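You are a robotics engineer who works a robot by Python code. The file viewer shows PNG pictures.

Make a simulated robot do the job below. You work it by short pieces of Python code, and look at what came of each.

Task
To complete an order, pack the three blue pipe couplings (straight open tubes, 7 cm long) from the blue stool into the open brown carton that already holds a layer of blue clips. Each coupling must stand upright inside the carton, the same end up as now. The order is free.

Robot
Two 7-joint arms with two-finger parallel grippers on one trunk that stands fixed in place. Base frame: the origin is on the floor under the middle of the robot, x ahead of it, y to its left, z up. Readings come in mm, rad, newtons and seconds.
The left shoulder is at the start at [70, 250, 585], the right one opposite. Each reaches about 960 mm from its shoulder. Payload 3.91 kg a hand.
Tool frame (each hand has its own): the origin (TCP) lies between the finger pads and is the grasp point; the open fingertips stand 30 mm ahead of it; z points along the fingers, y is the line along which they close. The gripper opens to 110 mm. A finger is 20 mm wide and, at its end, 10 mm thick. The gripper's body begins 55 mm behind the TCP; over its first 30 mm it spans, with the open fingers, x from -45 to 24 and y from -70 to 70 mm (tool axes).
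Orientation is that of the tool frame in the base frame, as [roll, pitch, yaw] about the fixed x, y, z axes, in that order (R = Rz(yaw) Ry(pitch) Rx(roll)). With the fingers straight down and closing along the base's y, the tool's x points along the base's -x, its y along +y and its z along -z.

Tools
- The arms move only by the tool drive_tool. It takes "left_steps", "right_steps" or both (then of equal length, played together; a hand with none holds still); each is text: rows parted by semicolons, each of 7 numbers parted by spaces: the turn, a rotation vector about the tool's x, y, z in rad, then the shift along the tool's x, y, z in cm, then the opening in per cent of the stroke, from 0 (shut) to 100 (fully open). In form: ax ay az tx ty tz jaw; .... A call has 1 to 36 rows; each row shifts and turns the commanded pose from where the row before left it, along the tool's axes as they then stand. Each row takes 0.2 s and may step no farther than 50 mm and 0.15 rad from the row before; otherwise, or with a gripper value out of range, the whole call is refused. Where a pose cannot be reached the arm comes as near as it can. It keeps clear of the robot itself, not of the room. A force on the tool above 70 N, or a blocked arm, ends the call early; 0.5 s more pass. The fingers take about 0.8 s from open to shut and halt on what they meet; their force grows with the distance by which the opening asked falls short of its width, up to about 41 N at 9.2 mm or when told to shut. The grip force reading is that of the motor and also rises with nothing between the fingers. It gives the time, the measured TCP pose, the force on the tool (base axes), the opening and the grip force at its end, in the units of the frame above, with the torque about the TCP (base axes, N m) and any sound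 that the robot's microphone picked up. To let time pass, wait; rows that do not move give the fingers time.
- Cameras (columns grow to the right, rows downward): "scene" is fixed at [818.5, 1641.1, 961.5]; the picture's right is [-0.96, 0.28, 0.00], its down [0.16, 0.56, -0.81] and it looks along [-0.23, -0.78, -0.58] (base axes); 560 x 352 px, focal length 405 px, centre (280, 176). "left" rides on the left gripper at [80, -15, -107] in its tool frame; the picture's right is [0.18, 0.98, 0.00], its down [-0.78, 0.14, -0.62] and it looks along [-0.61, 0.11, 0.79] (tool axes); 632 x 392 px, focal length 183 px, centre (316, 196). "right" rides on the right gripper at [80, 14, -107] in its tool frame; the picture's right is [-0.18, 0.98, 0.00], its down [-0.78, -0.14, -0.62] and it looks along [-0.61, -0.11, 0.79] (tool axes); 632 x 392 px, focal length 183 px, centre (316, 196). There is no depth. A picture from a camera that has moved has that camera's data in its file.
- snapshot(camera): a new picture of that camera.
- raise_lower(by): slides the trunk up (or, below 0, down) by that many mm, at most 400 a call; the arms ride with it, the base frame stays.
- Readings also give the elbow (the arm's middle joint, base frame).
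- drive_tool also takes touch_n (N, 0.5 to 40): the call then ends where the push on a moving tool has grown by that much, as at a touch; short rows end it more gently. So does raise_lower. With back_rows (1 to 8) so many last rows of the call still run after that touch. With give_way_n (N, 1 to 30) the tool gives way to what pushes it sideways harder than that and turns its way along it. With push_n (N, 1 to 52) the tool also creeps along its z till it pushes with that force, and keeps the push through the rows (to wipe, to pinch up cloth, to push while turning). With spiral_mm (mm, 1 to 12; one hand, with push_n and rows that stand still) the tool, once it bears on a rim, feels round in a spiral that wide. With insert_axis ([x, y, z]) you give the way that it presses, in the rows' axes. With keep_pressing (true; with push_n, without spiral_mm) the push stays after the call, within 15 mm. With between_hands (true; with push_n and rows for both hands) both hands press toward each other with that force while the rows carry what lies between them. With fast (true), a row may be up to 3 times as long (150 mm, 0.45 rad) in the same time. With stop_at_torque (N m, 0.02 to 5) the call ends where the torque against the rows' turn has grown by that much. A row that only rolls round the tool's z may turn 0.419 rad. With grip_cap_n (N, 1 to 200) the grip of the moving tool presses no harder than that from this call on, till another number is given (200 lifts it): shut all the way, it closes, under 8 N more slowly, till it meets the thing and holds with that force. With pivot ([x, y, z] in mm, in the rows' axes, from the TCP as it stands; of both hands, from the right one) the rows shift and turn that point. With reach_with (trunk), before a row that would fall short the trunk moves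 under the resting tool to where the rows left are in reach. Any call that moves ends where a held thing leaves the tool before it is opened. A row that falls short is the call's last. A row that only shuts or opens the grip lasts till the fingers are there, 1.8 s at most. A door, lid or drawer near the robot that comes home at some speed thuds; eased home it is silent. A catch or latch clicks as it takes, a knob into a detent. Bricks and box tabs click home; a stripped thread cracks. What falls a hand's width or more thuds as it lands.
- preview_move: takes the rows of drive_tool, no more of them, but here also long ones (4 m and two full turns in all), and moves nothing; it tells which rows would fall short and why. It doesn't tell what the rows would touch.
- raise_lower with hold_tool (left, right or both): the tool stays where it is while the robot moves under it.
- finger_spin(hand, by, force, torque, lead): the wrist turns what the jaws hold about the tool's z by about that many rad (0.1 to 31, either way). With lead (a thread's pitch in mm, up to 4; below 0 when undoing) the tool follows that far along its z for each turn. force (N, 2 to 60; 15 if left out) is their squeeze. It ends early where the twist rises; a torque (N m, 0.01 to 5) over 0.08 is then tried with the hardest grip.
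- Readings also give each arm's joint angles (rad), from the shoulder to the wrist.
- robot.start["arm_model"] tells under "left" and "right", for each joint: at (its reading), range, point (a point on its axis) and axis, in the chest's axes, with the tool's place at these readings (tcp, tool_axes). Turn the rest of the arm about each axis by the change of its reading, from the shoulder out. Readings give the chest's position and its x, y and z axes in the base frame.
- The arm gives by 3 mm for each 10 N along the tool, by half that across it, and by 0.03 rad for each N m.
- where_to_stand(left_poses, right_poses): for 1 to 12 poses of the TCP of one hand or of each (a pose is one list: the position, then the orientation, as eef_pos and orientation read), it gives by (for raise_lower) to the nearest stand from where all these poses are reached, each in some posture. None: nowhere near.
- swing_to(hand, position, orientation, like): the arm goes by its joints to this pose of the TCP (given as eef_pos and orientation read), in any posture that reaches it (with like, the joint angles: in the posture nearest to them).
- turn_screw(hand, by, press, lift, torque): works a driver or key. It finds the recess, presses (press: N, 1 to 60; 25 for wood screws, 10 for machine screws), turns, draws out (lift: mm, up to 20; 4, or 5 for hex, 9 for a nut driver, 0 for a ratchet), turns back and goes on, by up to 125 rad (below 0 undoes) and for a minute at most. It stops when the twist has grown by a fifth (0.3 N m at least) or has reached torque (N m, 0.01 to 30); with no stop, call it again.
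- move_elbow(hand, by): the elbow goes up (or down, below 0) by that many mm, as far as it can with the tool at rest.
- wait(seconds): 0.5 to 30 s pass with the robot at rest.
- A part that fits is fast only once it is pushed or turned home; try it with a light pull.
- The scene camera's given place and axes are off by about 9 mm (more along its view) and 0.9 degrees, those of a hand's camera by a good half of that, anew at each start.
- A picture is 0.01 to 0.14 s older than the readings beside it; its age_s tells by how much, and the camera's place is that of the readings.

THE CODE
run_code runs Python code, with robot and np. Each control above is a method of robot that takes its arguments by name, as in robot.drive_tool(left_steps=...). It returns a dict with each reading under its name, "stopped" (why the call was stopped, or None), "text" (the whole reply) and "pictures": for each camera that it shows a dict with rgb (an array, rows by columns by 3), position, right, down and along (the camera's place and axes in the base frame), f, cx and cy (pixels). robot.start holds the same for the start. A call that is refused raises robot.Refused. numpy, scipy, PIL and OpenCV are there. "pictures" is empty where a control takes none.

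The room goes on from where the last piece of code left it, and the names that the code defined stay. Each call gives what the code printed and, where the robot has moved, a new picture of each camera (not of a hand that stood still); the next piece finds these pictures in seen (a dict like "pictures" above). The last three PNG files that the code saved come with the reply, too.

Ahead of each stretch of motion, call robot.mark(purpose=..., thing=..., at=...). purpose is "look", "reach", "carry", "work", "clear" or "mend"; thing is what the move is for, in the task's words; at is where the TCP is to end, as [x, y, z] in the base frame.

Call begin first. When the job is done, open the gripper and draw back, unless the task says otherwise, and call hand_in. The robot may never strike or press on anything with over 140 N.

Request:
begin()

```text
The code runs in /workdir/runs/start0.
clock: 0.0
left_eef_pos: [352.3, 509.2, 454.4]
left_orientation: [-3.141, -0.002, 3.141]
left_force: [-0.2, -0.9, 0.5]
left_wrist_torque: [0.03, -0.02, -0.01]
left_opening: 110.0
left_finger_force: 0.0
left_joint angles: [0.721, 1.902, -0.712, 2.196, 1.791, -1.454, 0.393]
left_elbow: [3.4, 631.8, 683.6]
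right_eef_pos: [582.7, 85.6, 505.3]
right_orientation: [-3.14, 0.0, -3.141]
right_force: [0.3, 0.5, -0.6]
right_wrist_torque: [-0.03, 0.0, -0.01]
right_opening: 110.2
right_finger_force: 0.0
right_joint angles: [1.744, 0.082, -1.511, 1.37, -1.417, 1.674, -1.841]
right_elbow: [464.3, -262.8, 653.2]
trunk travel left (down, up): [-20.0, 920.0]
chest position: [2.0, 2.0, 585.4]
chest axes: [[1.0, 0.0, -0.003], [0.0, 1.0, -0.0021], [0.003, 0.0021, 1.0]]
at 0 s; pictures: scene, right, left
```

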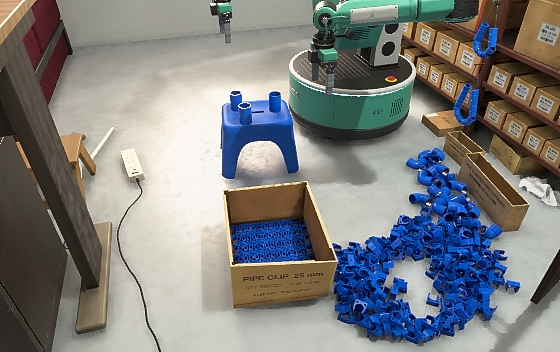

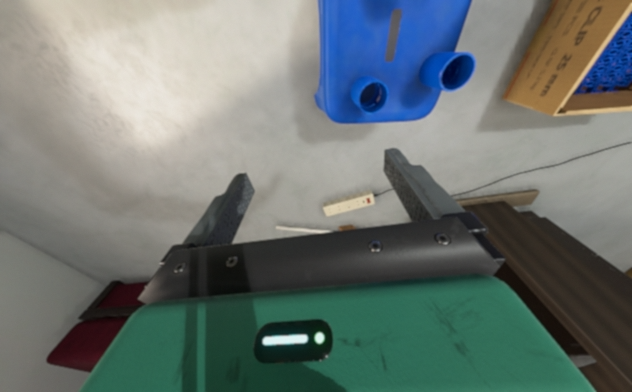

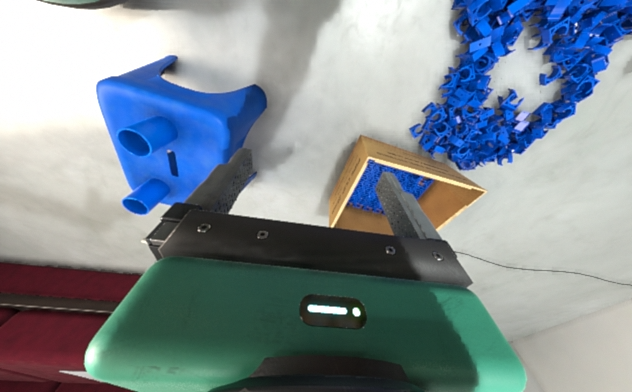

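```python
from PIL import Image
import json
S=robot.start
print(S.keys())
for k,v in S['pictures'].items():
    print(k,{a:(b if a!='rgb' else b.shape) for a,b in v.items()})
print(S['arm_model'])
def crop(p,box,sc,name):
    im=Image.fromarray(p['rgb']).crop(box)
    im=im.resize((im.width*sc,im.height*sc),Image.BICUBIC); im.save(name)
P=S['pictures']
crop(P['scene'],(200,70,320,190),8,'a.png')
crop(P['scene'],(205,165,355,315),7,'b.png')
crop(P['left'],(80,40,280,230),5,'c.png')
```

```text
dict_keys(['stopped', 'text', 'clock', 'left_eef_pos', 'left_orientation', 'left_force', 'left_wrist_torque', 'left_opening', 'left_finger_force', 'left_joint angles', 'left_elbow', 'right_eef_pos', 'right_orientation', 'right_force', 'right_wrist_torque', 'right_opening', 'right_finger_force', 'right_joint angles', 'right_elbow', 'trunk travel left (down, up)', 'chest position', 'chest axes', 'pictures', 'arm_model'])
scene {'position': array([ 818.5, 1641.1,  961.5]), 'right': array([-0.9603,  0.2789,  0.    ]), 'down': array([ 0.1631,  0.5616, -0.8112]), 'along': array([-0.2262, -0.779 , -0.5848]), 'f': 405.1, 'cx': 280.0, 'cy': 176.0, 'age_s': 0.028, 'rgb': (352, 560, 3)}
right {'position': array([503.6, 100.7, 613.4]), 'right': array([ 1.775e-01,  9.841e-01, -7.000e-04]), 'down': array([ 0.7759, -0.1394,  0.6153]), 'along': array([ 0.6054, -0.1097, -0.7884]), 'f': 182.7, 'cx': 316.0, 'cy': 196.0, 'age_s': 0.017, 'rgb': (392, 632, 3)}
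left {'position': array([273.4, 497.1, 560.1]), 'right': array([-1.779e-01,  9.841e-01,  3.000e-04]), 'down': array([0.7759, 0.1402, 0.615 ]), 'along': array([ 0.6053,  0.1097, -0.7885]), 'f': 182.7, 'cx': 316.0, 'cy': 196.0, 'age_s': 0.039, 'rgb': (392, 632, 3)}
{'left': {'at': [0.72047, 1.90311, -0.71262, 2.19632, 1.79141, -1.45386, 0.39287], 'range': [[-1.15192, 2.96706], [-0.40143, 2.56563], [-2.56563, 2.56563], [0.03491, 2.51327], [-2.86234, 2.86234], [-2.00713, 2.00713], [-3.00197, 3.00197]], 'point': [[68.2, 173.2, 0.9], [68.2, 248.8, 1.0], [42.3, 362.2, 30.6], [1.4, 631.0, 100.4], [118.0, 603.8, 91.4], [348.9, 508.1, 62.9], [349.2, 508.2, 7.9]], 'axis': [[0.0, -1.0, -0.0021], [0.7495, -0.0014, 0.662], [0.216, -0.9448, -0.2465], [-0.0165, 0.2489, -0.9684], [-0.9179, 0.3803, 0.1133], [-0.3833, -0.9236, -0.0048], [-0.0049, -0.0032, 1.0]], 'slides': [False, False, False, False, False, False, False], 'tcp': [349.8, 508.7, -127.1], 'tool_axes': [[-1.0, 0.0005, -0.0049], [0.0005, 1.0, 0.0032], [0.0049, 0.0032, -1.0]]}, 'right': {'at': [1.74376, 0.0829, -1.5118, 1.37026, -1.41721, 1.67447, -1.84115], 'range': [[-1.15192, 2.96706], [-0.40143, 2.56563], [-2.56563, 2.56563], [0.03491, 2.51327], [-2.86234, 2.86234], [-2.00713, 2.00713], [-3.00197, 3.00197]], 'point': [[68.2, -175.6, 0.2], [68.2, -251.2, 0.0], [186.0, -261.2, 20.9], [462.1, -264.5, 71.2], [512.5, -156.7, 87.1], [579.1, 84.4, 114.2], [579.4, 84.6, 59.2]], 'axis': [[0.0, -1.0, -0.0021], [0.1751, 0.002, -0.9846], [0.9812, -0.0831, 0.1743], [-0.1796, -0.0607, 0.9819], [0.265, 0.9582, 0.1077], [-0.9637, 0.2669, -0.0039], [0.0049, 0.0031, -1.0]], 'slides': [False, False, False, False, False, False, False], 'tcp': [580.1, 85.0, -75.8], 'tool_axes': [[-1.0, -0.0001, -0.0049], [-0.0002, 1.0, 0.0031], [0.0049, 0.0031,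 -1.0]]}}
at 0 s; pictures: a.png, b.png, c.png
```

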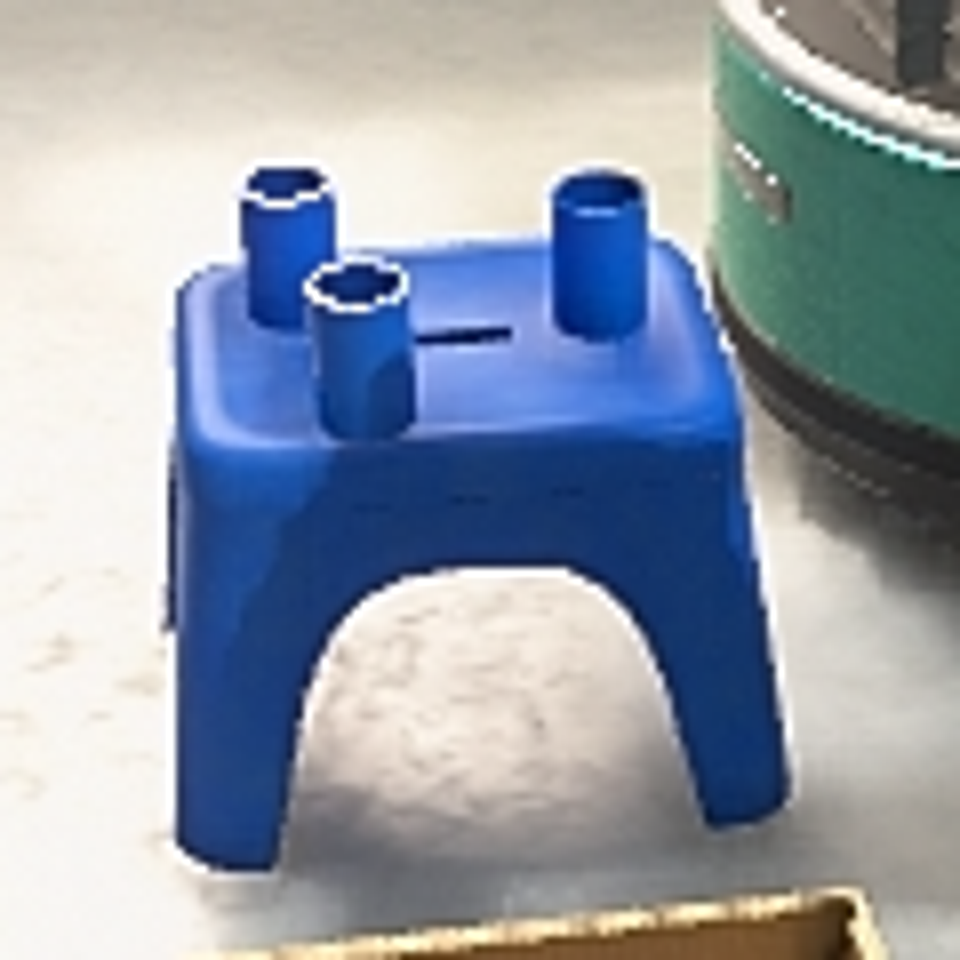

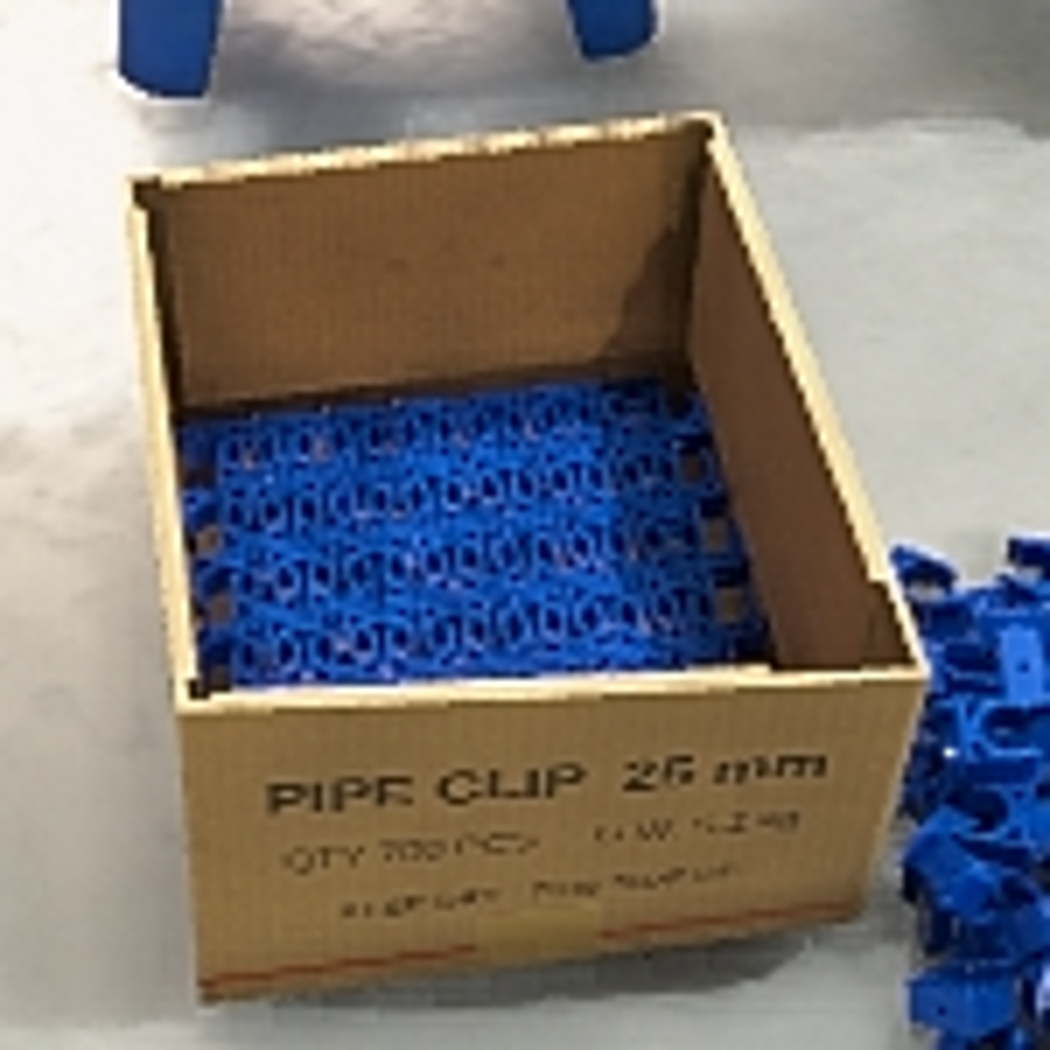

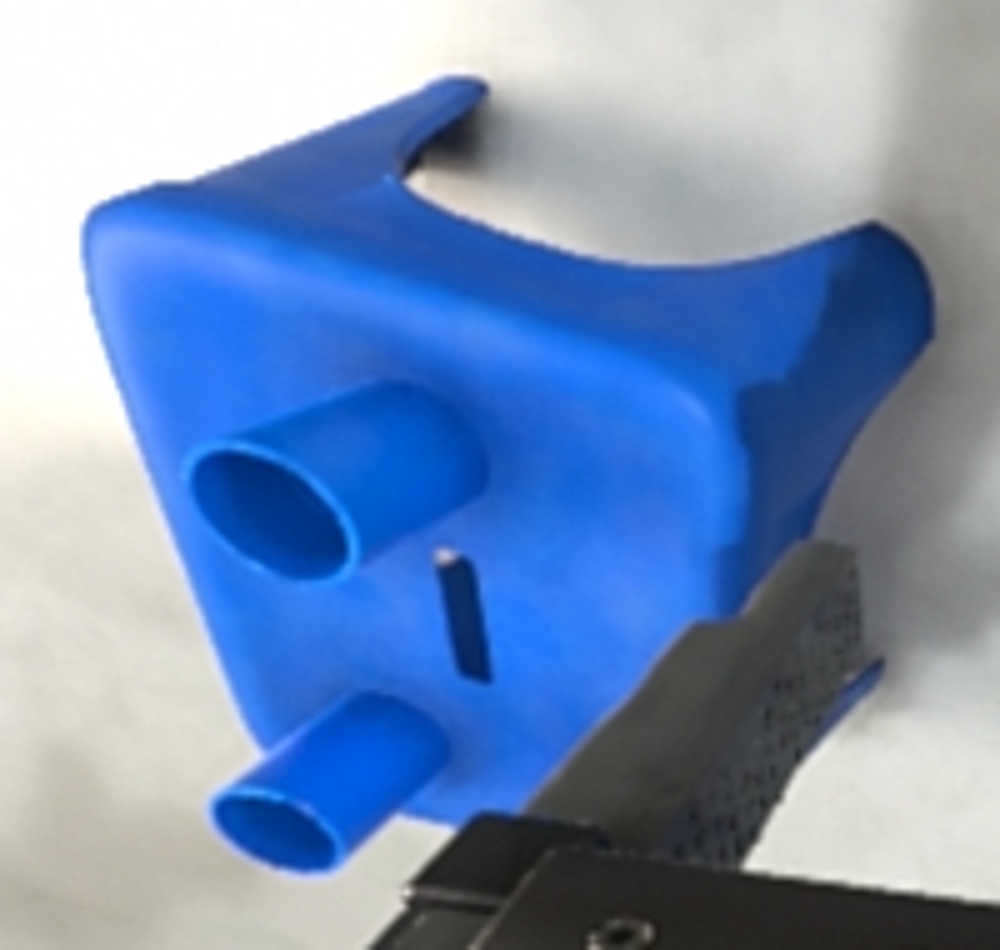

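```python
crop(P['right'],(300,0,500,140),6,'a.png')
crop(P['right'],(480,0,632,140),7,'b.png')
crop(P['left'],(315,115,505,255),6,'c.png')
```

```text
at 0 s; pictures: a.png, b.png, c.png
```

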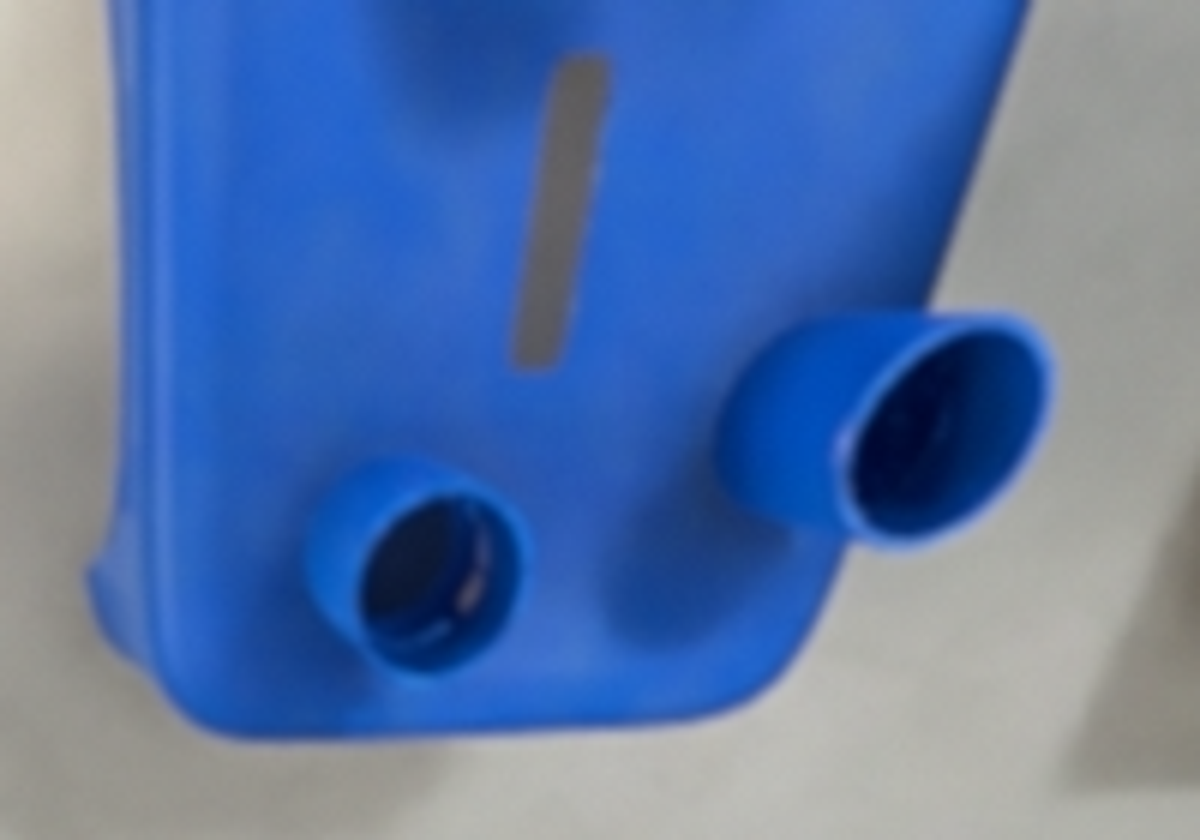

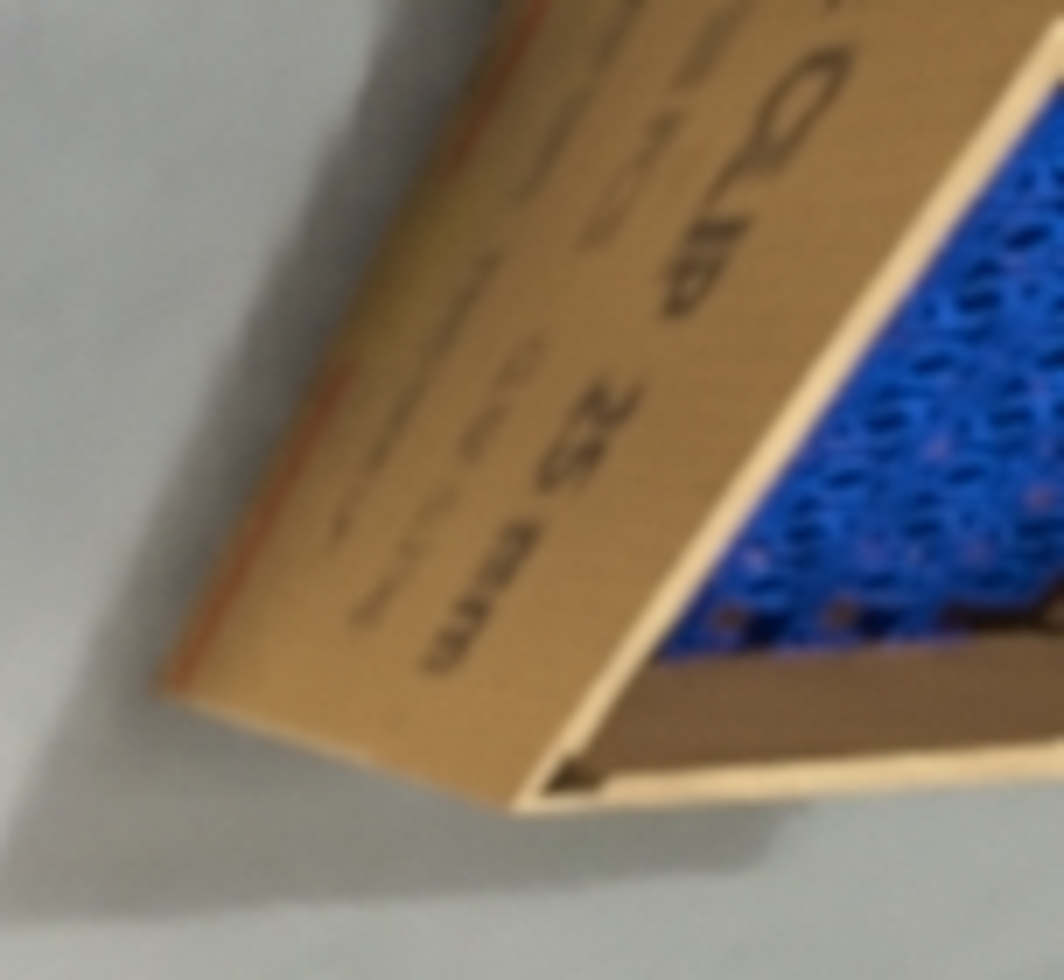

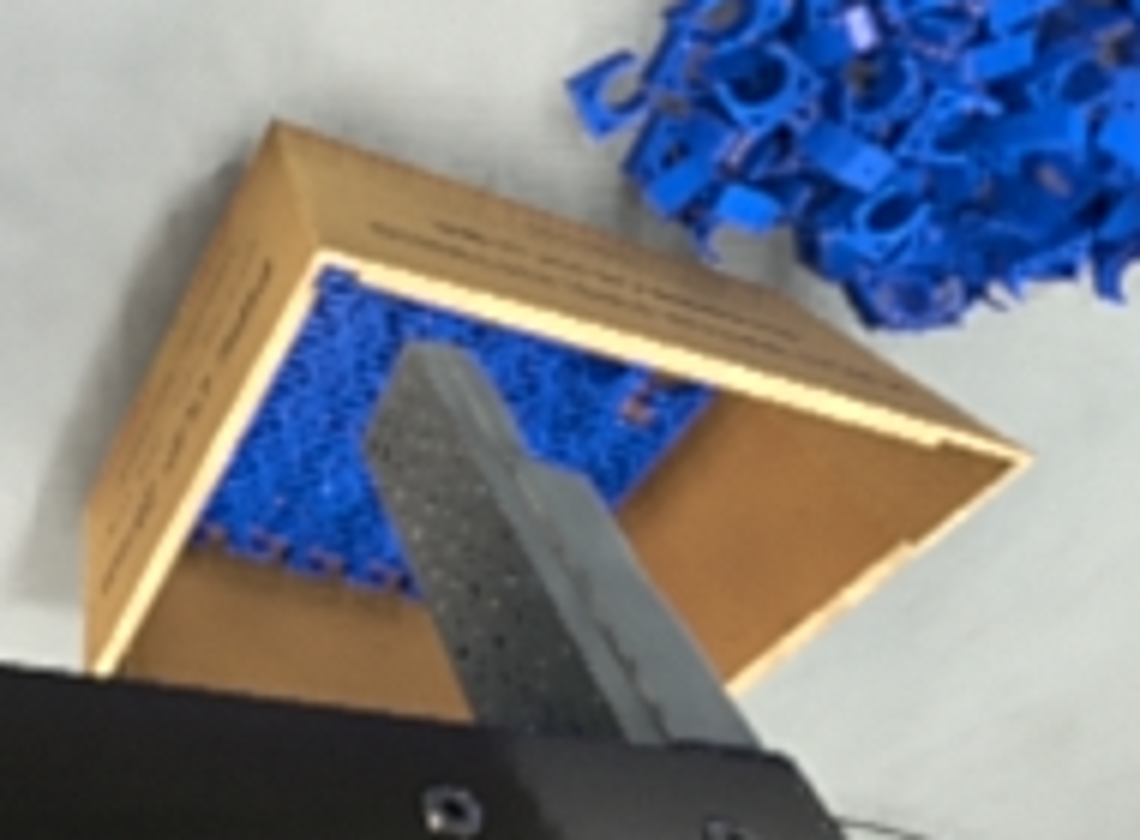

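```python
def ray(p,u,v):
    d=p['along']+p['right']*(u-p['cx'])/p['f']+p['down']*(v-p['cy'])/p['f']
    return np.array(p['position'],float),d/np.linalg.norm(d)
def tri(rs):
    A=np.zeros((3,3));b=np.zeros(3)
    for o,d in rs:
        M=np.eye(3)-np.outer(d,d);A+=M;b+=M@o
    x=np.linalg.solve(A,b)
    return x.round(1),[round(float(np.linalg.norm(np.cross(x-o,d))),1) for o,d in rs]
def onz(p,u,v,z):
    o,d=ray(p,u,v);return (o+d*(z-o[2])/d[2]).round(1)
def proj(p,X):
    X=np.atleast_2d(X)-p['position']
    z=X@p['along'];return np.stack([p['cx']+p['f']*(X@p['right'])/z,p['cy']+p['f']*(X@p['down'])/z],-1)
sc,L,R=P['scene'],P['left'],P['right']
sA=lambda x,y:(200+x/8,70+y/8)
sB=lambda x,y:(205+x/7,165+y/7)
lC=lambda x,y:(80+x/5,40+y/5)
lD=lambda x,y:(315+x/6,115+y/6)
rA=lambda x,y:(300+x/6,y/6)
rB=lambda x,y:(480+x/7,y/7)
print('near robot',tri([ray(sc,*sA(598,190)),ray(L,*lC(270,512))]))
print('far right',tri([ray(sc,*sA(286,185)),ray(L,*lC(276,830)),ray(R,*rA(442,583))]))
print('far left',tri([ray(sc,*sA(357,283)),ray(R,*rA(947,432))]))
print('slot near',tri([ray(sc,*sA(512,331)),ray(L,*lC(450,553)),ray(R,*rA(583,55))]))
print('slot far',tri([ray(L,*lC(477,682)),ray(R,*rA(536,368))]))
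print('carton top near-right',tri([ray(sc,*sB(718,114)),ray(L,*lD(318,252))]))
print('carton top near-left',tri([ray(sc,*sB(927,678)),ray(L,*lD(1034,458))]))
print('carton top far-right',tri([ray(sc,*sB(127,177)),ray(R,*rB(511,812))]))
for z in (185,190,200):
    print([onz(sc,*sB(*q),z) for q in [(718,114),(927,678),(178,713),(127,177)]])
print('bottoms',onz(sc,*sB(200,1003),0),onz(sc,*sB(862,918),0),onz(L,*lD(275,120),0),onz(R,*rB(155,690),0))
```

```text
near robot (array([429.2, 243.6, 299.7]), [7.4, 7.4])
far right (array([573. , 181.6, 292.2]), [7.3, 7.8, 1.7])
far left (array([561.7, 295.4, 299.2]), [1.8, 1.8])
slot near (array([474.1, 233.2, 224.7]), [7.0, 8.4, 3.5])
slot far (array([539.1, 227.1, 212.7]), [2.1, 2.1])
carton top near-right (array([436.3, 647.5, 175.5]), [0.2, 0.2])
carton top near-left (array([476. , 993.8, 171.8]), [0.5, 0.5])
carton top far-right (array([709.3, 612.9, 171.8]), [1.1, 1.1])
[array([441. , 659.4, 185. ]), array([ 482.2, 1004.5,  185. ]), array([745.5, 945.2, 185. ]), array([710.1, 630.5, 185. ])]
[array([443.5, 665.8, 190. ]), array([ 484.3, 1008.6,  190. ]), array([745.9, 949.7, 190. ]), array([710.8, 637. , 190. ])]
[array([448.3, 678.4, 200. ]), array([ 488.7, 1016.7,  200. ]), array([746.9, 958.6, 200. ]), array([712.2, 650. , 200. ])]
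bottoms [747.3 931.    0. ] [478.4 966.3   0. ] [443.9 668.7   0. ] [708.1 631.8   0. ]
at 0 s; pictures: none, as the robot has not moved
```

```python
from scipy.optimize import least_squares
from scipy.spatial.transform import Rotation as Rot
def circ(pts):
    pts=np.array(pts)[:,:2]
    r=least_squares(lambda q:np.hypot(*(pts-q[:2]).T)-q[2],[*pts.mean(0),20]);return r.x.round(1),r.fun.round(1)
rimA_L=[lC(*q) for q in [(183,478),(200,447),(235,438),(290,455),(340,500),(361,548),(345,577),(310,585),(250,566),(200,520)]]
rimB_L=[lC(*q) for q in [(209,812),(222,793),(255,787),(300,802),(335,830),(343,853),(325,872),(290,874),(240,853)]]
rimB_R=[rA(*q) for q in [(352,600),(375,530),(420,492),(465,482),(515,510),(533,560),(510,635),(465,675),(420,685),(372,660)]]
rimC_R=[rA(*q) for q in [(836,470),(865,395),(920,338),(990,313),(1040,335),(1057,385),(1030,465),(970,525),(900,550),(850,525)]]
for z in (290,295,300):
    print(z)
    for n,p,pts in (('A L',L,rimA_L),('B L',L,rimB_L),('B R',R,rimB_R),('C R',R,rimC_R)):
        print(n,circ([onz(p,*q,z) for q in pts]))
for z in (15,20,25,30,40):
    print(z,onz(sc,*sB(178,422),z),onz(sc,*sB(690,372),z),onz(L,*lD(718,392),z),onz(L,*lD(615,510),z),onz(R,*rB(660,662),z),onz(R,*rB(980,638),z))
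crop(sc,(190,0,420,110),5,'a.png')
```

```text
290
A L (array([429. , 243.7,  23.4]), array([-0.2, -0.9,  0.1,  0.9, -0. , -0.1, -0.6, -0.2,  0.8,  0.2]))
B L (array([569.6, 190.7,  23.1]), array([-0.5, -1.1,  0.5,  0.8,  0.4, -0.7, -1. ,  0.7,  0.9]))
B R (array([574.6, 180.2,  23.6]), array([-0.3,  0.1,  0.1,  0.3, -0.2, -0.1, -0.1,  0.2,  0.3, -0.3]))
C R (array([562.8, 301. ,  24.3]), array([ 0.3,  0.2,  0.2, -0.2, -0.4,  0.2,  0.5, -0.1, -0.1, -0.4]))
295
A L (array([426.2, 248.4,  23. ]), array([-0.2, -0.8,  0. ,  0.9, -0. , -0.1, -0.6, -0.2,  0.8,  0.2]))
B L (array([564.1, 196.4,  22.7]), array([-0.5, -1.1,  0.5,  0.8,  0.3, -0.7, -1. ,  0.7,  0.9]))
B R (array([573.5, 179. ,  23.3]), array([-0.3,  0.1,  0.1,  0.3, -0.2, -0.2, -0.1,  0.2,  0.3, -0.2]))
C R (array([561.8, 297.9,  23.9]), array([ 0.3,  0.2,  0.2, -0.2, -0.4,  0.2,  0.4, -0.1, -0.1, -0.4]))
300
A L (array([423.3, 253.1,  22.6]), array([-0.2, -0.8,  0.1,  0.9,  0. , -0.1, -0.6, -0.2,  0.8,  0.2]))
B L (array([558.6, 202.1,  22.2]), array([-0.5, -1.1,  0.5,  0.8,  0.4, -0.7, -0.9,  0.7,  0.9]))
B R (array([572.4, 177.8,  22.9]), array([-0.3,  0.1,  0.1,  0.2, -0.2, -0.2, -0.1,  0.2,  0.3, -0.2]))
C R (array([560.9, 294.8,  23.5]), array([ 0.3,  0.3,  0.1, -0.2, -0.4,  0.2,  0.4, -0.1, -0.1, -0.4]))
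15 [695.5 609.7  15. ] [443.5 644.9  15. ] [547.7 974.7  15. ] [641.6 961.   15. ] [728.8 819.7  15. ] [742.1 942.6  15. ]
20 [696.1 615.1  20. ] [445.5 650.1  20. ] [545.2 970.3  20. ] [638.3 956.8  20. ] [726.9 813.7  20. ] [740.1 935.6  20. ]
25 [696.8 620.6  25. ] [447.5 655.4  25. ] [542.7 965.9  25. ] [634.9 952.5  25. ] [725.  807.7  25. ] [738.1 928.6  25. ]
30 [697.4 626.   30. ] [449.5 660.7  30. ] [540.1 961.5  30. ] [631.5 948.3  30. ] [723.1 801.7  30. ] [736.1 921.5  30. ]
40 [698.7 636.9  40. ] [453.4 671.2  40. ] [535.1 952.8  40. ] [624.7 939.8  40. ] [719.4 789.7  40. ] [732.1 907.5  40. ]
at 0 s; pictures: a.png
```

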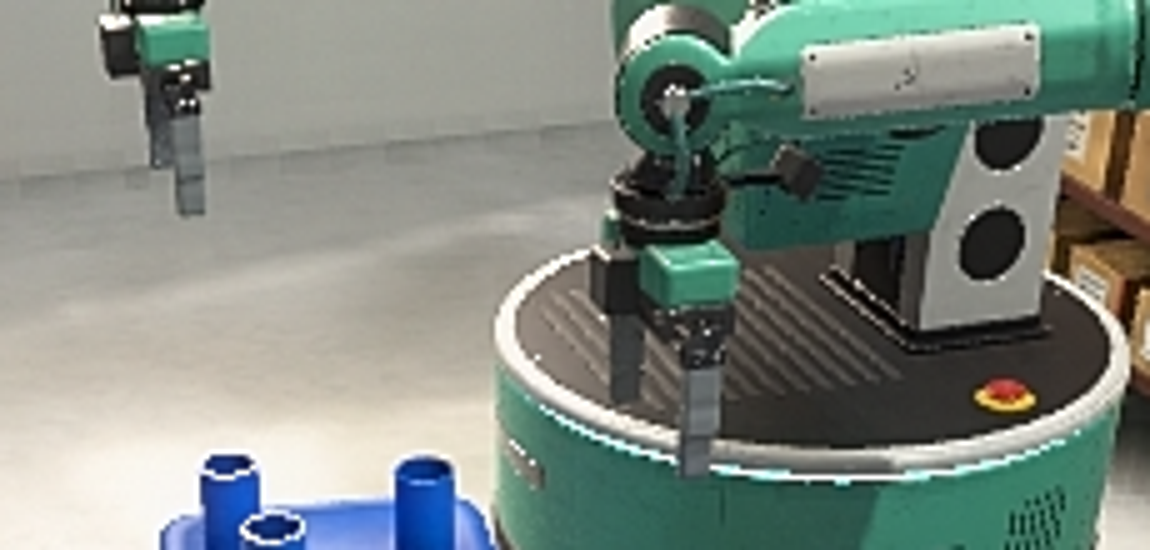

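```python
def Rof(o): return Rot.from_euler('xyz',o).as_matrix()
R0=Rof(S['left_orientation']);p0=np.array(S['left_eef_pos'])
def totool(p,Rm,t):
    q=dict(p);q['position']=Rm.T@(p['position']-t)
    for k in('right','down','along'):q[k]=Rm.T@p[k]
    return q
Lt=totool(L,R0,p0);print(Lt['position'])
def onx(p,u,v,x):
    o,d=ray(p,u,v);return (o+d*(x-o[0])/d[0]).round(1)
for q in [(160,260),(475,285),(85,365),(525,360),(300,358)]: print(q,onx(Lt,*q,24))
for q in [(190,210),(447,241),(158,255),(472,283),(143,240),(175,204)]: print(q,onx(Lt,*q,15))
def Rtool(az,tilt):
    # az: azimuth of tool x (camera side); tilt>0: fingers lean towards that azimuth
    a,t=np.radians([az,tilt]);h=np.array([np.cos(a),np.sin(a),0]);up=np.array([0,0,1.])
    z=h*np.sin(t)-up*np.cos(t);x=h*np.cos(t)+up*np.sin(t);return np.stack([x,np.cross(z,x),z],1)
def eul(Rm): return Rot.from_matrix(Rm).as_euler('xyz').round(4).tolist()
for pos,az,t in [((538,700,75),83,0),((546,759,75),83,0),((618,690,75),83,0),((560,770,75),83,0),((560,820,75),83,25),((630,750,75),70,25),((590,830,75),60,25)]:
    print(pos,az,t,robot.where_to_stand(left_poses=[list(pos)+eul(Rtool(az,t))])['text'])
from PIL import ImageDraw
def overlay(p,box,s,pts,name,lines=()):
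    im=Image.fromarray(p['rgb']).crop(box);im=im.resize((im.width*s,im.height*s),Image.BICUBIC);d=ImageDraw.Draw(im)
    for X in pts:
        for u,v in proj(p,X):
            x,y=(u-box[0])*s,(v-box[1])*s;d.ellipse([x-2,y-2,x+2,y+2],fill=(255,0,0))
    im.save(name)
tips=np.array([[x,y,30] for x in(-10,10) for y in(-65,-55,55,65)],float)
overlay(Lt,(200,130,450,250),5,[tips],'a.png')
overlay(sc,(295,0,375,105),10,[tips@R0.T+p0,L['position'],np.array([[x,y,z] for x in(-45,24) for y in(-70,70) for z in(-55,-85)])@R0.T+p0,p0+[0,0,190]],'b.png')
```

```text
[  79.10405711  -12.20930595 -105.53478572]
(160, 260) [ 24.  -48.6 -75. ]
(475, 285) [ 24.   56.6 -73.2]
(85, 365) [ 24.  -47.9 -97.8]
(525, 360) [ 24.   56.2 -93.8]
(300, 358) [ 24.   -5.9 -95.4]
(190, 210) [ 15.  -57.5 -45.4]
(447, 241) [ 15.   69.2 -44.7]
(158, 255) [ 15.  -56.3 -68.2]
(472, 283) [ 15.   67.  -67.1]
(143, 240) [ 15.  -64.7 -63. ]
(175, 204) [ 15.  -65.1 -42.9]
(538, 700, 75) 83 0 by: 0.0
(546, 759, 75) 83 0 by: None
(618, 690, 75) 83 0 by: None
(560, 770, 75) 83 0 by: None
(560, 820, 75) 83 25 by: None
(630, 750, 75) 70 25 by: None
(590, 830, 75) 60 25 by: None
at 0 s; pictures: scene, a.png, b.png
```

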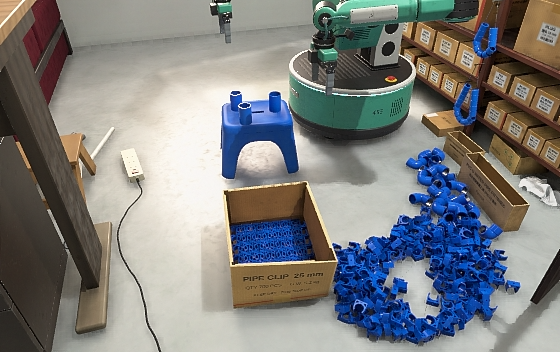

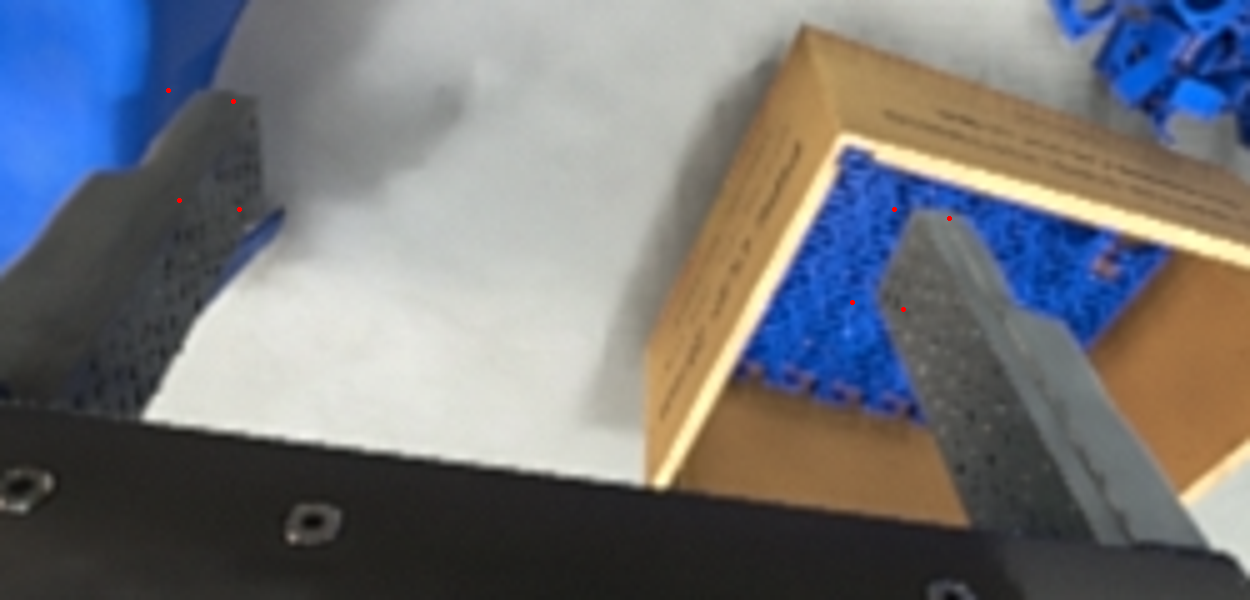

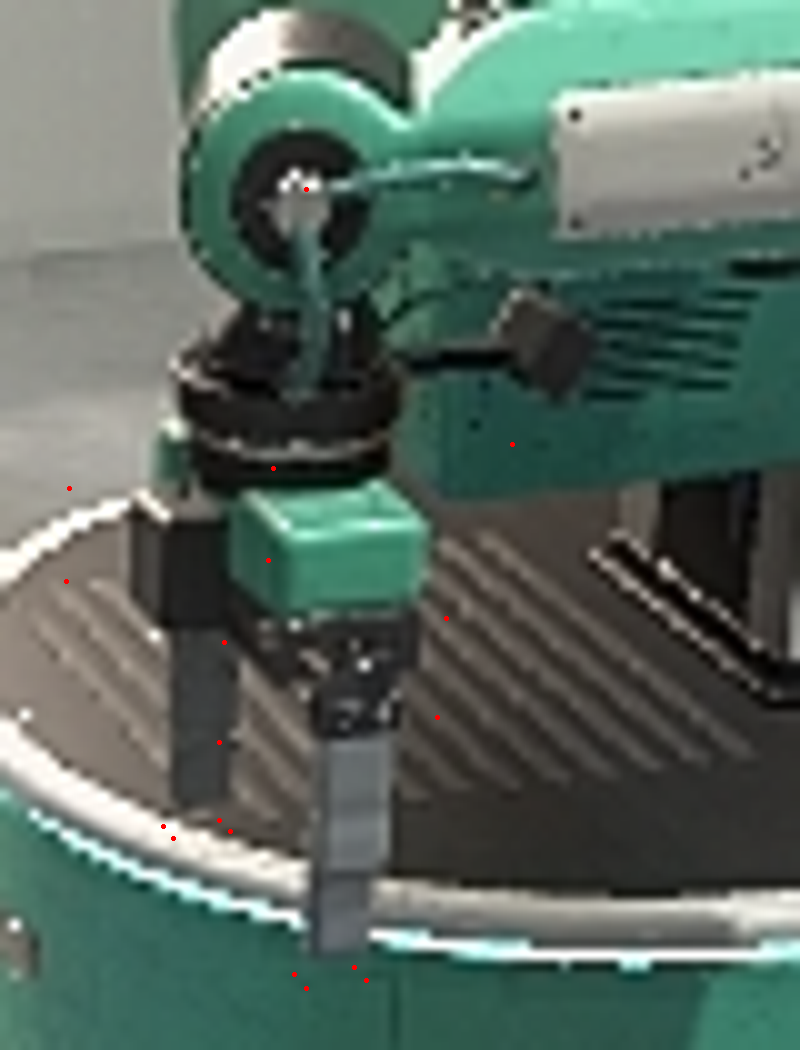

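```python
AM=S['arm_model']
def fk(q,hand='left',chest=None,full=False):
    m=AM[hand];Rr=np.eye(3);t=np.zeros(3);pts=[]
    for i in range(7):
        a=np.array(m['axis'][i]);a/=np.linalg.norm(a);p=np.array(m['point'][i])
        pts.append(Rr@p+t)
        Ri=Rot.from_rotvec(a*(q[i]-m['at'][i])).as_matrix()
        t=Rr@(p-Ri@p)+t;Rr=Rr@Ri
    c=chest or S;Cc=np.array(c['chest axes']).T;cp=np.array(c['chest position'])
    pos=Cc@(Rr@np.array(m['tcp'])+t)+cp;Rm=Cc@Rr@np.array(m['tool_axes']).T
    return (pos,Rm,[Cc@p+cp for p in pts]) if full else (pos,Rm)
pos,Rm,pts=fk(S['left_joint angles'],full=True);print(pos,np.round(pts))
SH=pts[1];print(np.linalg.norm(pts[3]-SH),np.linalg.norm(pts[5]-pts[3]),np.linalg.norm(pts[5]-pos))
for e in (0.035,0.2,0.3,0.4,0.5,0.6,0.8):
    q=list(S['left_joint angles']);q[3]=e;print(e,np.linalg.norm(fk(q,full=True)[2][5]-SH))
for az,t in [(83,0),(70,25),(227,-20),(180,0)]:
    lo,hi=600,850
    for i in range(6):
        r=(lo+hi)/2;pos=[70+r*np.cos(.8),250+r*np.sin(.8),75]
        w=robot.where_to_stand(left_poses=[pos+eul(Rtool(az,t))])
        if w['by'] is None:hi=r
        else: lo=r;by=w['by'];W=np.array(pos)-190*Rtool(az,t)[:,2]
    print(az,t,lo,by,np.linalg.norm(W-SH))
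```

```text
[351.85390201 510.28442952 456.34135625] [[ 70. 175. 586.]
 [ 70. 251. 586.]
 [ 44. 364. 615.]
 [  4. 633. 684.]
 [120. 606. 675.]
 [351. 510. 646.]
 [351. 510. 591.]]
400.5245757143161 370.49634631074633 190.00435288917353
0.035 770.5607029658344
0.2 770.136487520001
0.3 767.3319886901671
0.4 762.612535060125
0.5 755.9899750669139
0.6 747.4809385670187
0.8 724.8936167535595
83 0 658.59375 0.0 731.8697391636593
70 25 721.09375 0.0 731.047465996626
227 -20 717.1875 0.0 731.2774837911586
180 0 658.59375 0.0 731.8697391636593
at 0 s; pictures: scene
```

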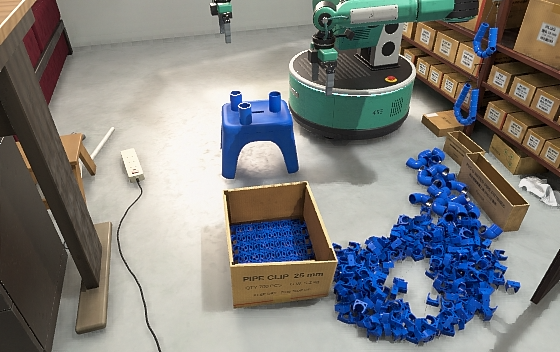

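```python
def rows_from(poses,start):
    p,Rm=start;out=[]
    for (pn,Rn,j) in poses:
        pn=np.array(pn,float)
        rv=Rot.from_matrix(Rm.T@Rn).as_rotvec();t=Rm.T@(pn-p)/10
        out.append(' '.join('%.5f'%v for v in [*rv,*t])+' %.1f'%j);p,Rm=pn,Rn
    return '; '.join(out)
def pose(r,h='left'): return np.array(r[h+'_eef_pos'],float),Rof(r[h+'_orientation'])
for pos,az,t in [((538,700,75),83,0),((546,745,75),83,0),((546,759,75),83,0),((618,690,75),83,0),((560,800,75),83,25),((630,750,75),70,25),((590,830,75),70,25)]:
    ps=[((450,550,380),Rtool(130,t),100),((pos[0],pos[1],280),Rtool(az,t),100),(pos,Rtool(az,t),100)]
    w=robot.preview_move(left_steps=rows_from(ps,pose(S)))
    print(pos,az,t,round(np.linalg.norm(np.array(pos)-190*Rtool(az,t)[:,2]-SH)),w['text']);
print(w.keys())
```

```text
(538, 700, 75) 83 0 723 every row is in reach
(546, 745, 75) 83 0 757 every row is in reach
(546, 759, 75) 83 0 766 every row is in reach
(618, 690, 75) 83 0 772 left hand would fall short: row 3 (row 3: joint 4 at its end (1 is at the shoulder); short by 6.0 mm and 0.0 rad; no clear posture reaches the last pose from here; it does with the tool turned by [0.314, -0.419, 0.0] rad about the base axes; with reach_with the robot looks for a place from which the rows are in reach)
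(560, 800, 75) 83 25 752 every row is in reach
(630, 750, 75) 70 25 760 every row is in reach
(590, 830, 75) 70 25 781 left hand would fall short: row 3 (row 3: joint 4 at its end (1 is at the shoulder); short by 26.0 mm and 0.0 rad; no clear posture reaches the last pose from here; with reach_with the robot looks for a place from which the rows are in reach)
dict_keys(['stopped', 'text', 'left hand would fall short', 'pictures'])
at 0 s; pictures: scene
```

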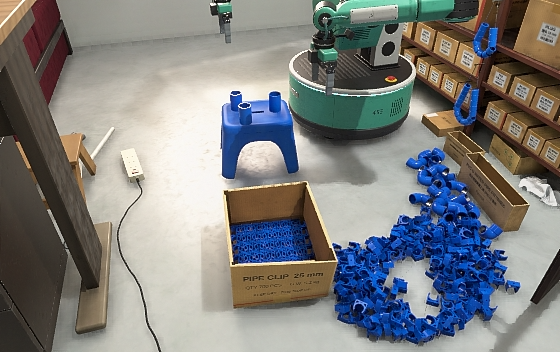

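```python
def multi(items,name,s):
    ims=[Image.fromarray(p['rgb']).crop(b).resize(((b[2]-b[0])*s,(b[3]-b[1])*s),Image.BICUBIC) for p,b in items]
    W=Image.new('RGB',(sum(i.width for i in ims),max(i.height for i in ims)));x=0
    for i in ims: W.paste(i,(x,0));x+=i.width
    W.save(name)
multi([(L,(225,140,265,190)),(L,(365,160,405,210))],'a.png',15)
multi([(R,(220,165,260,215)),(R,(375,140,415,190))],'b.png',15)
crop(sc,(205,0,245,50),18,'c.png')
```

```text
at 0 s; pictures: a.png, b.png, c.png
```

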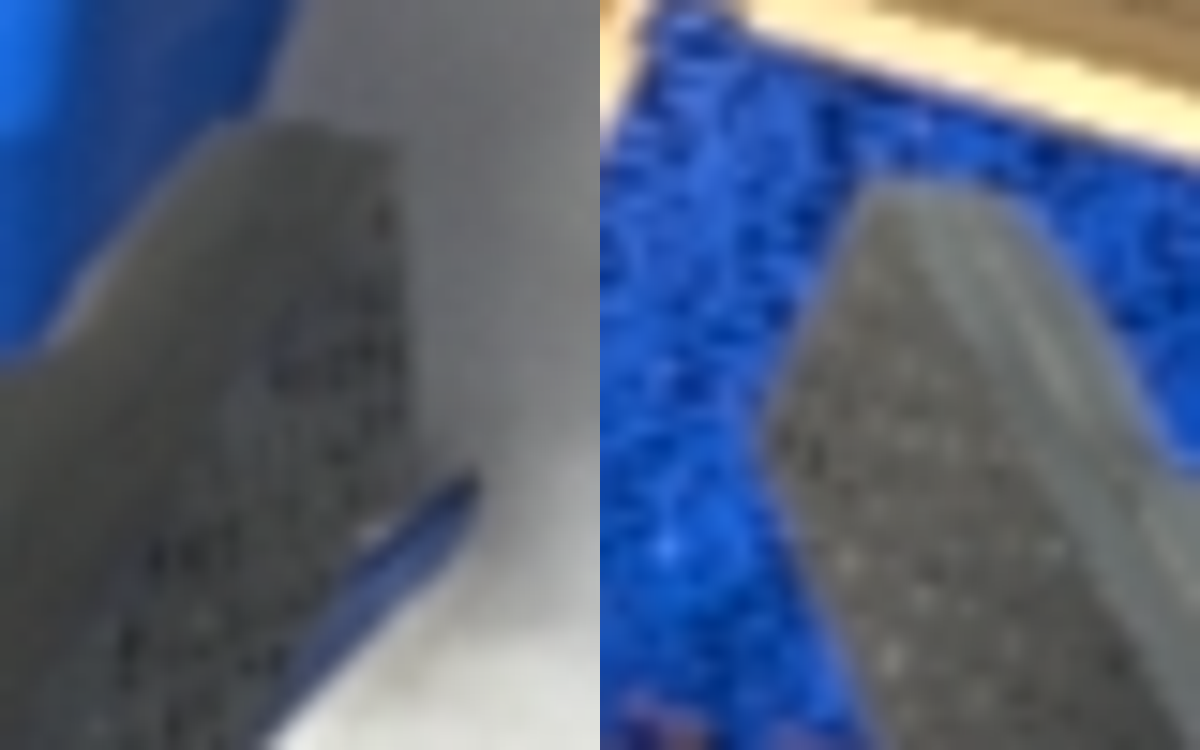

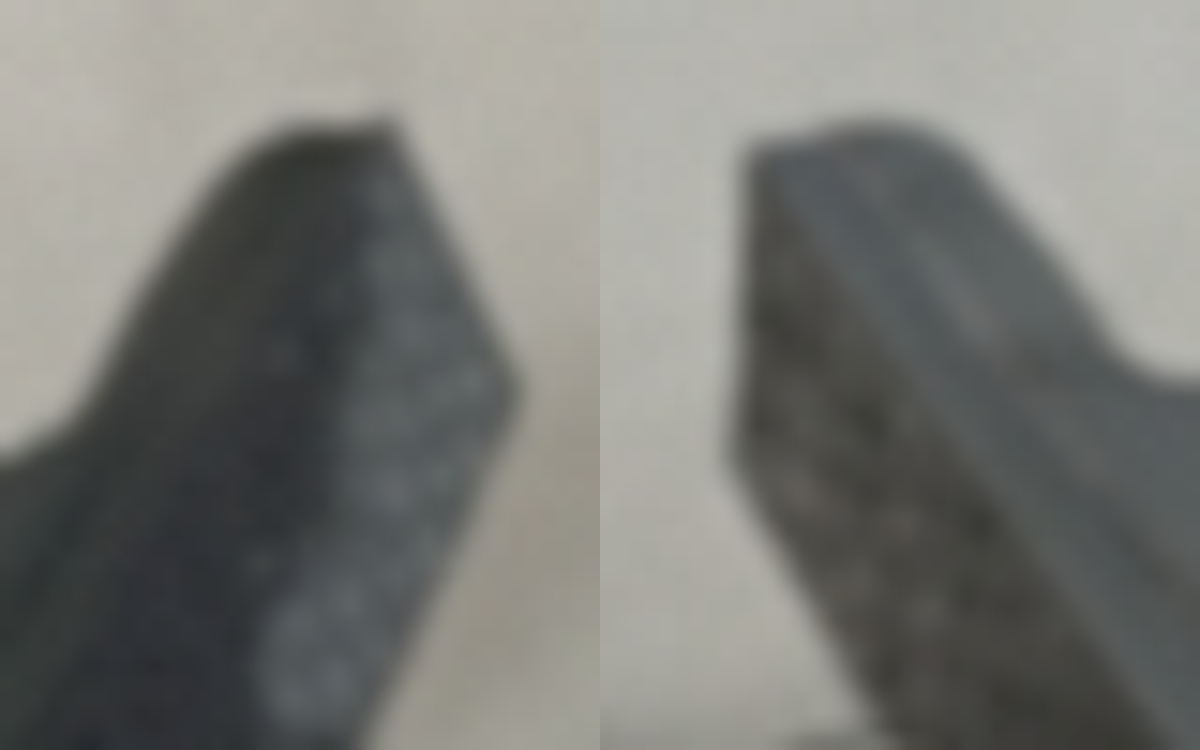

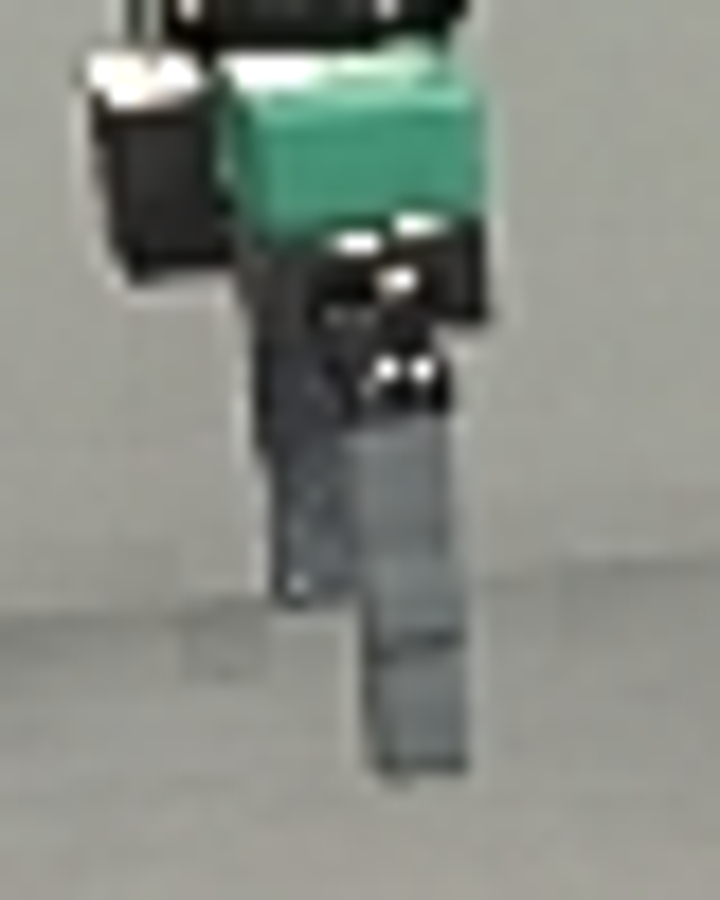

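```python
def corr(p,c):
    M=np.stack([p['right'],p['down'],p['along']],1)
    q=dict(p);q['position']=p['position']+M@c[:3];M2=M@Rot.from_rotvec(c[3:]).as_matrix()
    q['right'],q['down'],q['along']=M2.T;return q
pr,Rr0=pose(S,'right')
TL=lambda v:p0+R0@np.array(v,float);TR=lambda v:pr+Rr0@np.array(v,float)
V0=dict(scene=np.zeros(6),left=np.zeros(6),right=np.zeros(6),A=[429,244],B=[573,182],C=[562,296],top=[293],rad=[23.3],
        box=[436,647,-0.125,275,345,172],s1=[474,233],s2=[539,227],fw=[9.3],tz=[30.])
def boxpt(V,a,b,c):
    x,y,th,w,l,h=V['box'];return np.array([x+a*w*np.cos(th)-b*l*np.sin(th),y+a*w*np.sin(th)+b*l*np.cos(th),c*h])
OBS=[] # (cam,pic,fn,uv,sigma)
for v,uv in [((1,-55),(225+402/15,140+143/15)),((-1,-55),(225+422/15,140+465/15)),((1,55),(365+266/15,160+178/15)),((-1,55),(365+155/15,160+432/15))]:
    OBS.append(('left',L,lambda V,v=v:TL([v[0]*V['fw'][0],v[1],V['tz'][0]]),uv,.5))
for v,uv in [((1,-55),(220+395/15,165+113/15)),((-1,-55),(220+528/15,165+388/15)),((1,55),(375+147/15,140+143/15)),((-1,55),(375+130/15,140+468/15))]:
    OBS.append(('right',R,lambda V,v=v:TR([v[0]*V['fw'][0],v[1],V['tz'][0]]),uv,.5))
OBS+=[('scene',sc,lambda V:TL([0,63,30]),(295+34.1,95.5),.7),('scene',sc,lambda V:TL([0,-55,30]),(295+20.2,80.5),.7),
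      ('scene',sc,lambda V:TR([0,63,30]),(205+420/18,775/18),.6),('scene',sc,lambda V:TR([0,-55,30]),(205+320/18,605/18),.7)]
for k,q in (('A',(598,190)),('B',(286,185)),('C',(357,283))): OBS.append(('scene',sc,lambda V,k=k:np.array([*V[k],V['top'][0]]),sA(*q),.5))
sl=lambda k:(lambda V:np.array([*V[k],V['top'][0]-70]))
OBS+=[('scene',sc,sl('s1'),sA(512,331),1),('left',L,sl('s1'),lC(450,553),1),('right',R,sl('s1'),rA(583,55),.7),('left',L,sl('s2'),lC(477,682),.7),('right',R,sl('s2'),rA(536,368),.7)]
bp=lambda *a:(lambda V:boxpt(V,*a))
OBS+=[('scene',sc,bp(0,0,1),sB(718,114),.7),('scene',sc,bp(0,1,1),sB(927,678),.7),('scene',sc,bp(1,1,1),sB(178,713),.7),('scene',sc,bp(1,0,1),sB(127,177),.7),
 ('scene',sc,bp(1,1,0),sB(200,1003),1),('scene',sc,bp(0,1,0),sB(862,918),1),('left',L,bp(0,0,1),lD(318,252),.7),('left',L,bp(0,1,1),lD(1034,458),.7),('left',L,bp(0,0,0),lD(275,120),.7),
 ('right',R,bp(1,0,1),rB(511,812),.7),('right',R,bp(1,0,0),rB(155,690),.7)]
RIMS=[('left',L,'A',rimA_L),('left',L,'B',rimB_L),('right',R,'B',rimB_R),('right',R,'C',rimC_R)]
def solve(V0):
    ks=list(V0);n=np.cumsum([0]+[len(V0[k]) for k in ks])
    un=lambda x:{k:x[n[i]:n[i+1]] for i,k in enumerate(ks)}
    def res(x):
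        V=un(x);r=[]
        for c,(sp,sr) in (('scene',(7,.011)),('left',(3,.006)),('right',(3,.006))): r+=list(V[c][:3]/sp)+list(V[c][3:]/sr)
        r+=[(V['tz'][0]-30)/.7]
        for c,p,fn,uv,s in OBS: r+=list((proj(corr(p,V[c]),fn(V))[0]-uv)/s)
        for c,p,k,pts in RIMS:
            q=corr(p,V[c]);w=np.sqrt(6/len(pts))
            for uv in pts:
                o,d=ray(q,*uv);t=(V['top'][0]-o[2])/d[2];X=o+d*t
                r.append(w*(np.hypot(*(X[:2]-V[k]))-V['rad'][0])/(0.3+0.4*t/183))
        return np.array(r)
    s=least_squares(res,np.concatenate([np.array(V0[k],float) for k in ks]),x_scale='jac')
    sd=un(np.sqrt(np.diag(np.linalg.inv(s.jac.T@s.jac))));V=un(s.x)
    for k in ks: print(k,V[k].round(3),sd[k].round(3))
    print('rms',np.sqrt(np.mean(s.fun**2)),np.abs(s.fun).max());return V
np.set_printoptions(suppress=True,linewidth=160)
V=solve(V0)
scc,Lc,Rc=corr(sc,V['scene']),corr(L,V['left']),corr(R,V['right'])
def uv_(X):
    x,y,th=V['box'][:3];d=np.array(X)[...,:2]-[x,y];return np.stack([d[...,0]*np.cos(th)+d[...,1]*np.sin(th),-d[...,0]*np.sin(th)+d[...,1]*np.cos(th)],-1)
for z in (10,20,30):
    print(z,uv_([onz(scc,*sB(178,422),z),onz(scc,*sB(690,372),z),onz(Lc,*lD(718,392),z),onz(Lc,*lD(615,510),z),onz(Rc,*rB(660,662),z),onz(Rc,*rB(980,638),z)]).round().tolist())
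```

```text
scene [-10.341  12.331 -13.164  -0.001   0.007  -0.004] [4.838 5.08  4.75  0.004 0.004 0.003]
left [-1.586  2.51   0.148  0.012 -0.013 -0.006] [0.564 0.767 0.7   0.004 0.003 0.002]
right [ 0.555 -1.696  9.532  0.001 -0.002 -0.003] [0.543 0.73  0.721 0.004 0.003 0.003]
A [432.087 230.787] [0.957 1.099]
B [576.734 177.179] [0.912 0.84 ]
C [565.369 295.806] [1.002 1.245]
top [286.745] [1.232]
rad [23.682] [0.247]
box [437.833 649.924  -0.123 275.855 342.134 158.233] [1.545 1.716 0.005 1.743 2.363 1.466]
s1 [477.108 227.449] [1.2  1.23]
s2 [539.769 220.325] [1.259 1.215]
fw [9.457] [0.166]
tz [30.15] [0.634]
rms 1.2874141402534165 6.053483315262969
10 [[264.0, 10.0], [9.0, 13.0], [68.0, 322.0], [162.0, 319.0], [269.0, 194.0], [267.0, 316.0]]
20 [[264.0, 21.0], [11.0, 24.0], [64.0, 313.0], [156.0, 310.0], [267.0, 182.0], [265.0, 301.0]]
30 [[264.0, 31.0], [14.0, 34.0], [60.0, 304.0], [151.0, 301.0], [265.0, 170.0], [263.0, 287.0]]
at 0 s; pictures: none, as the robot has not moved
```

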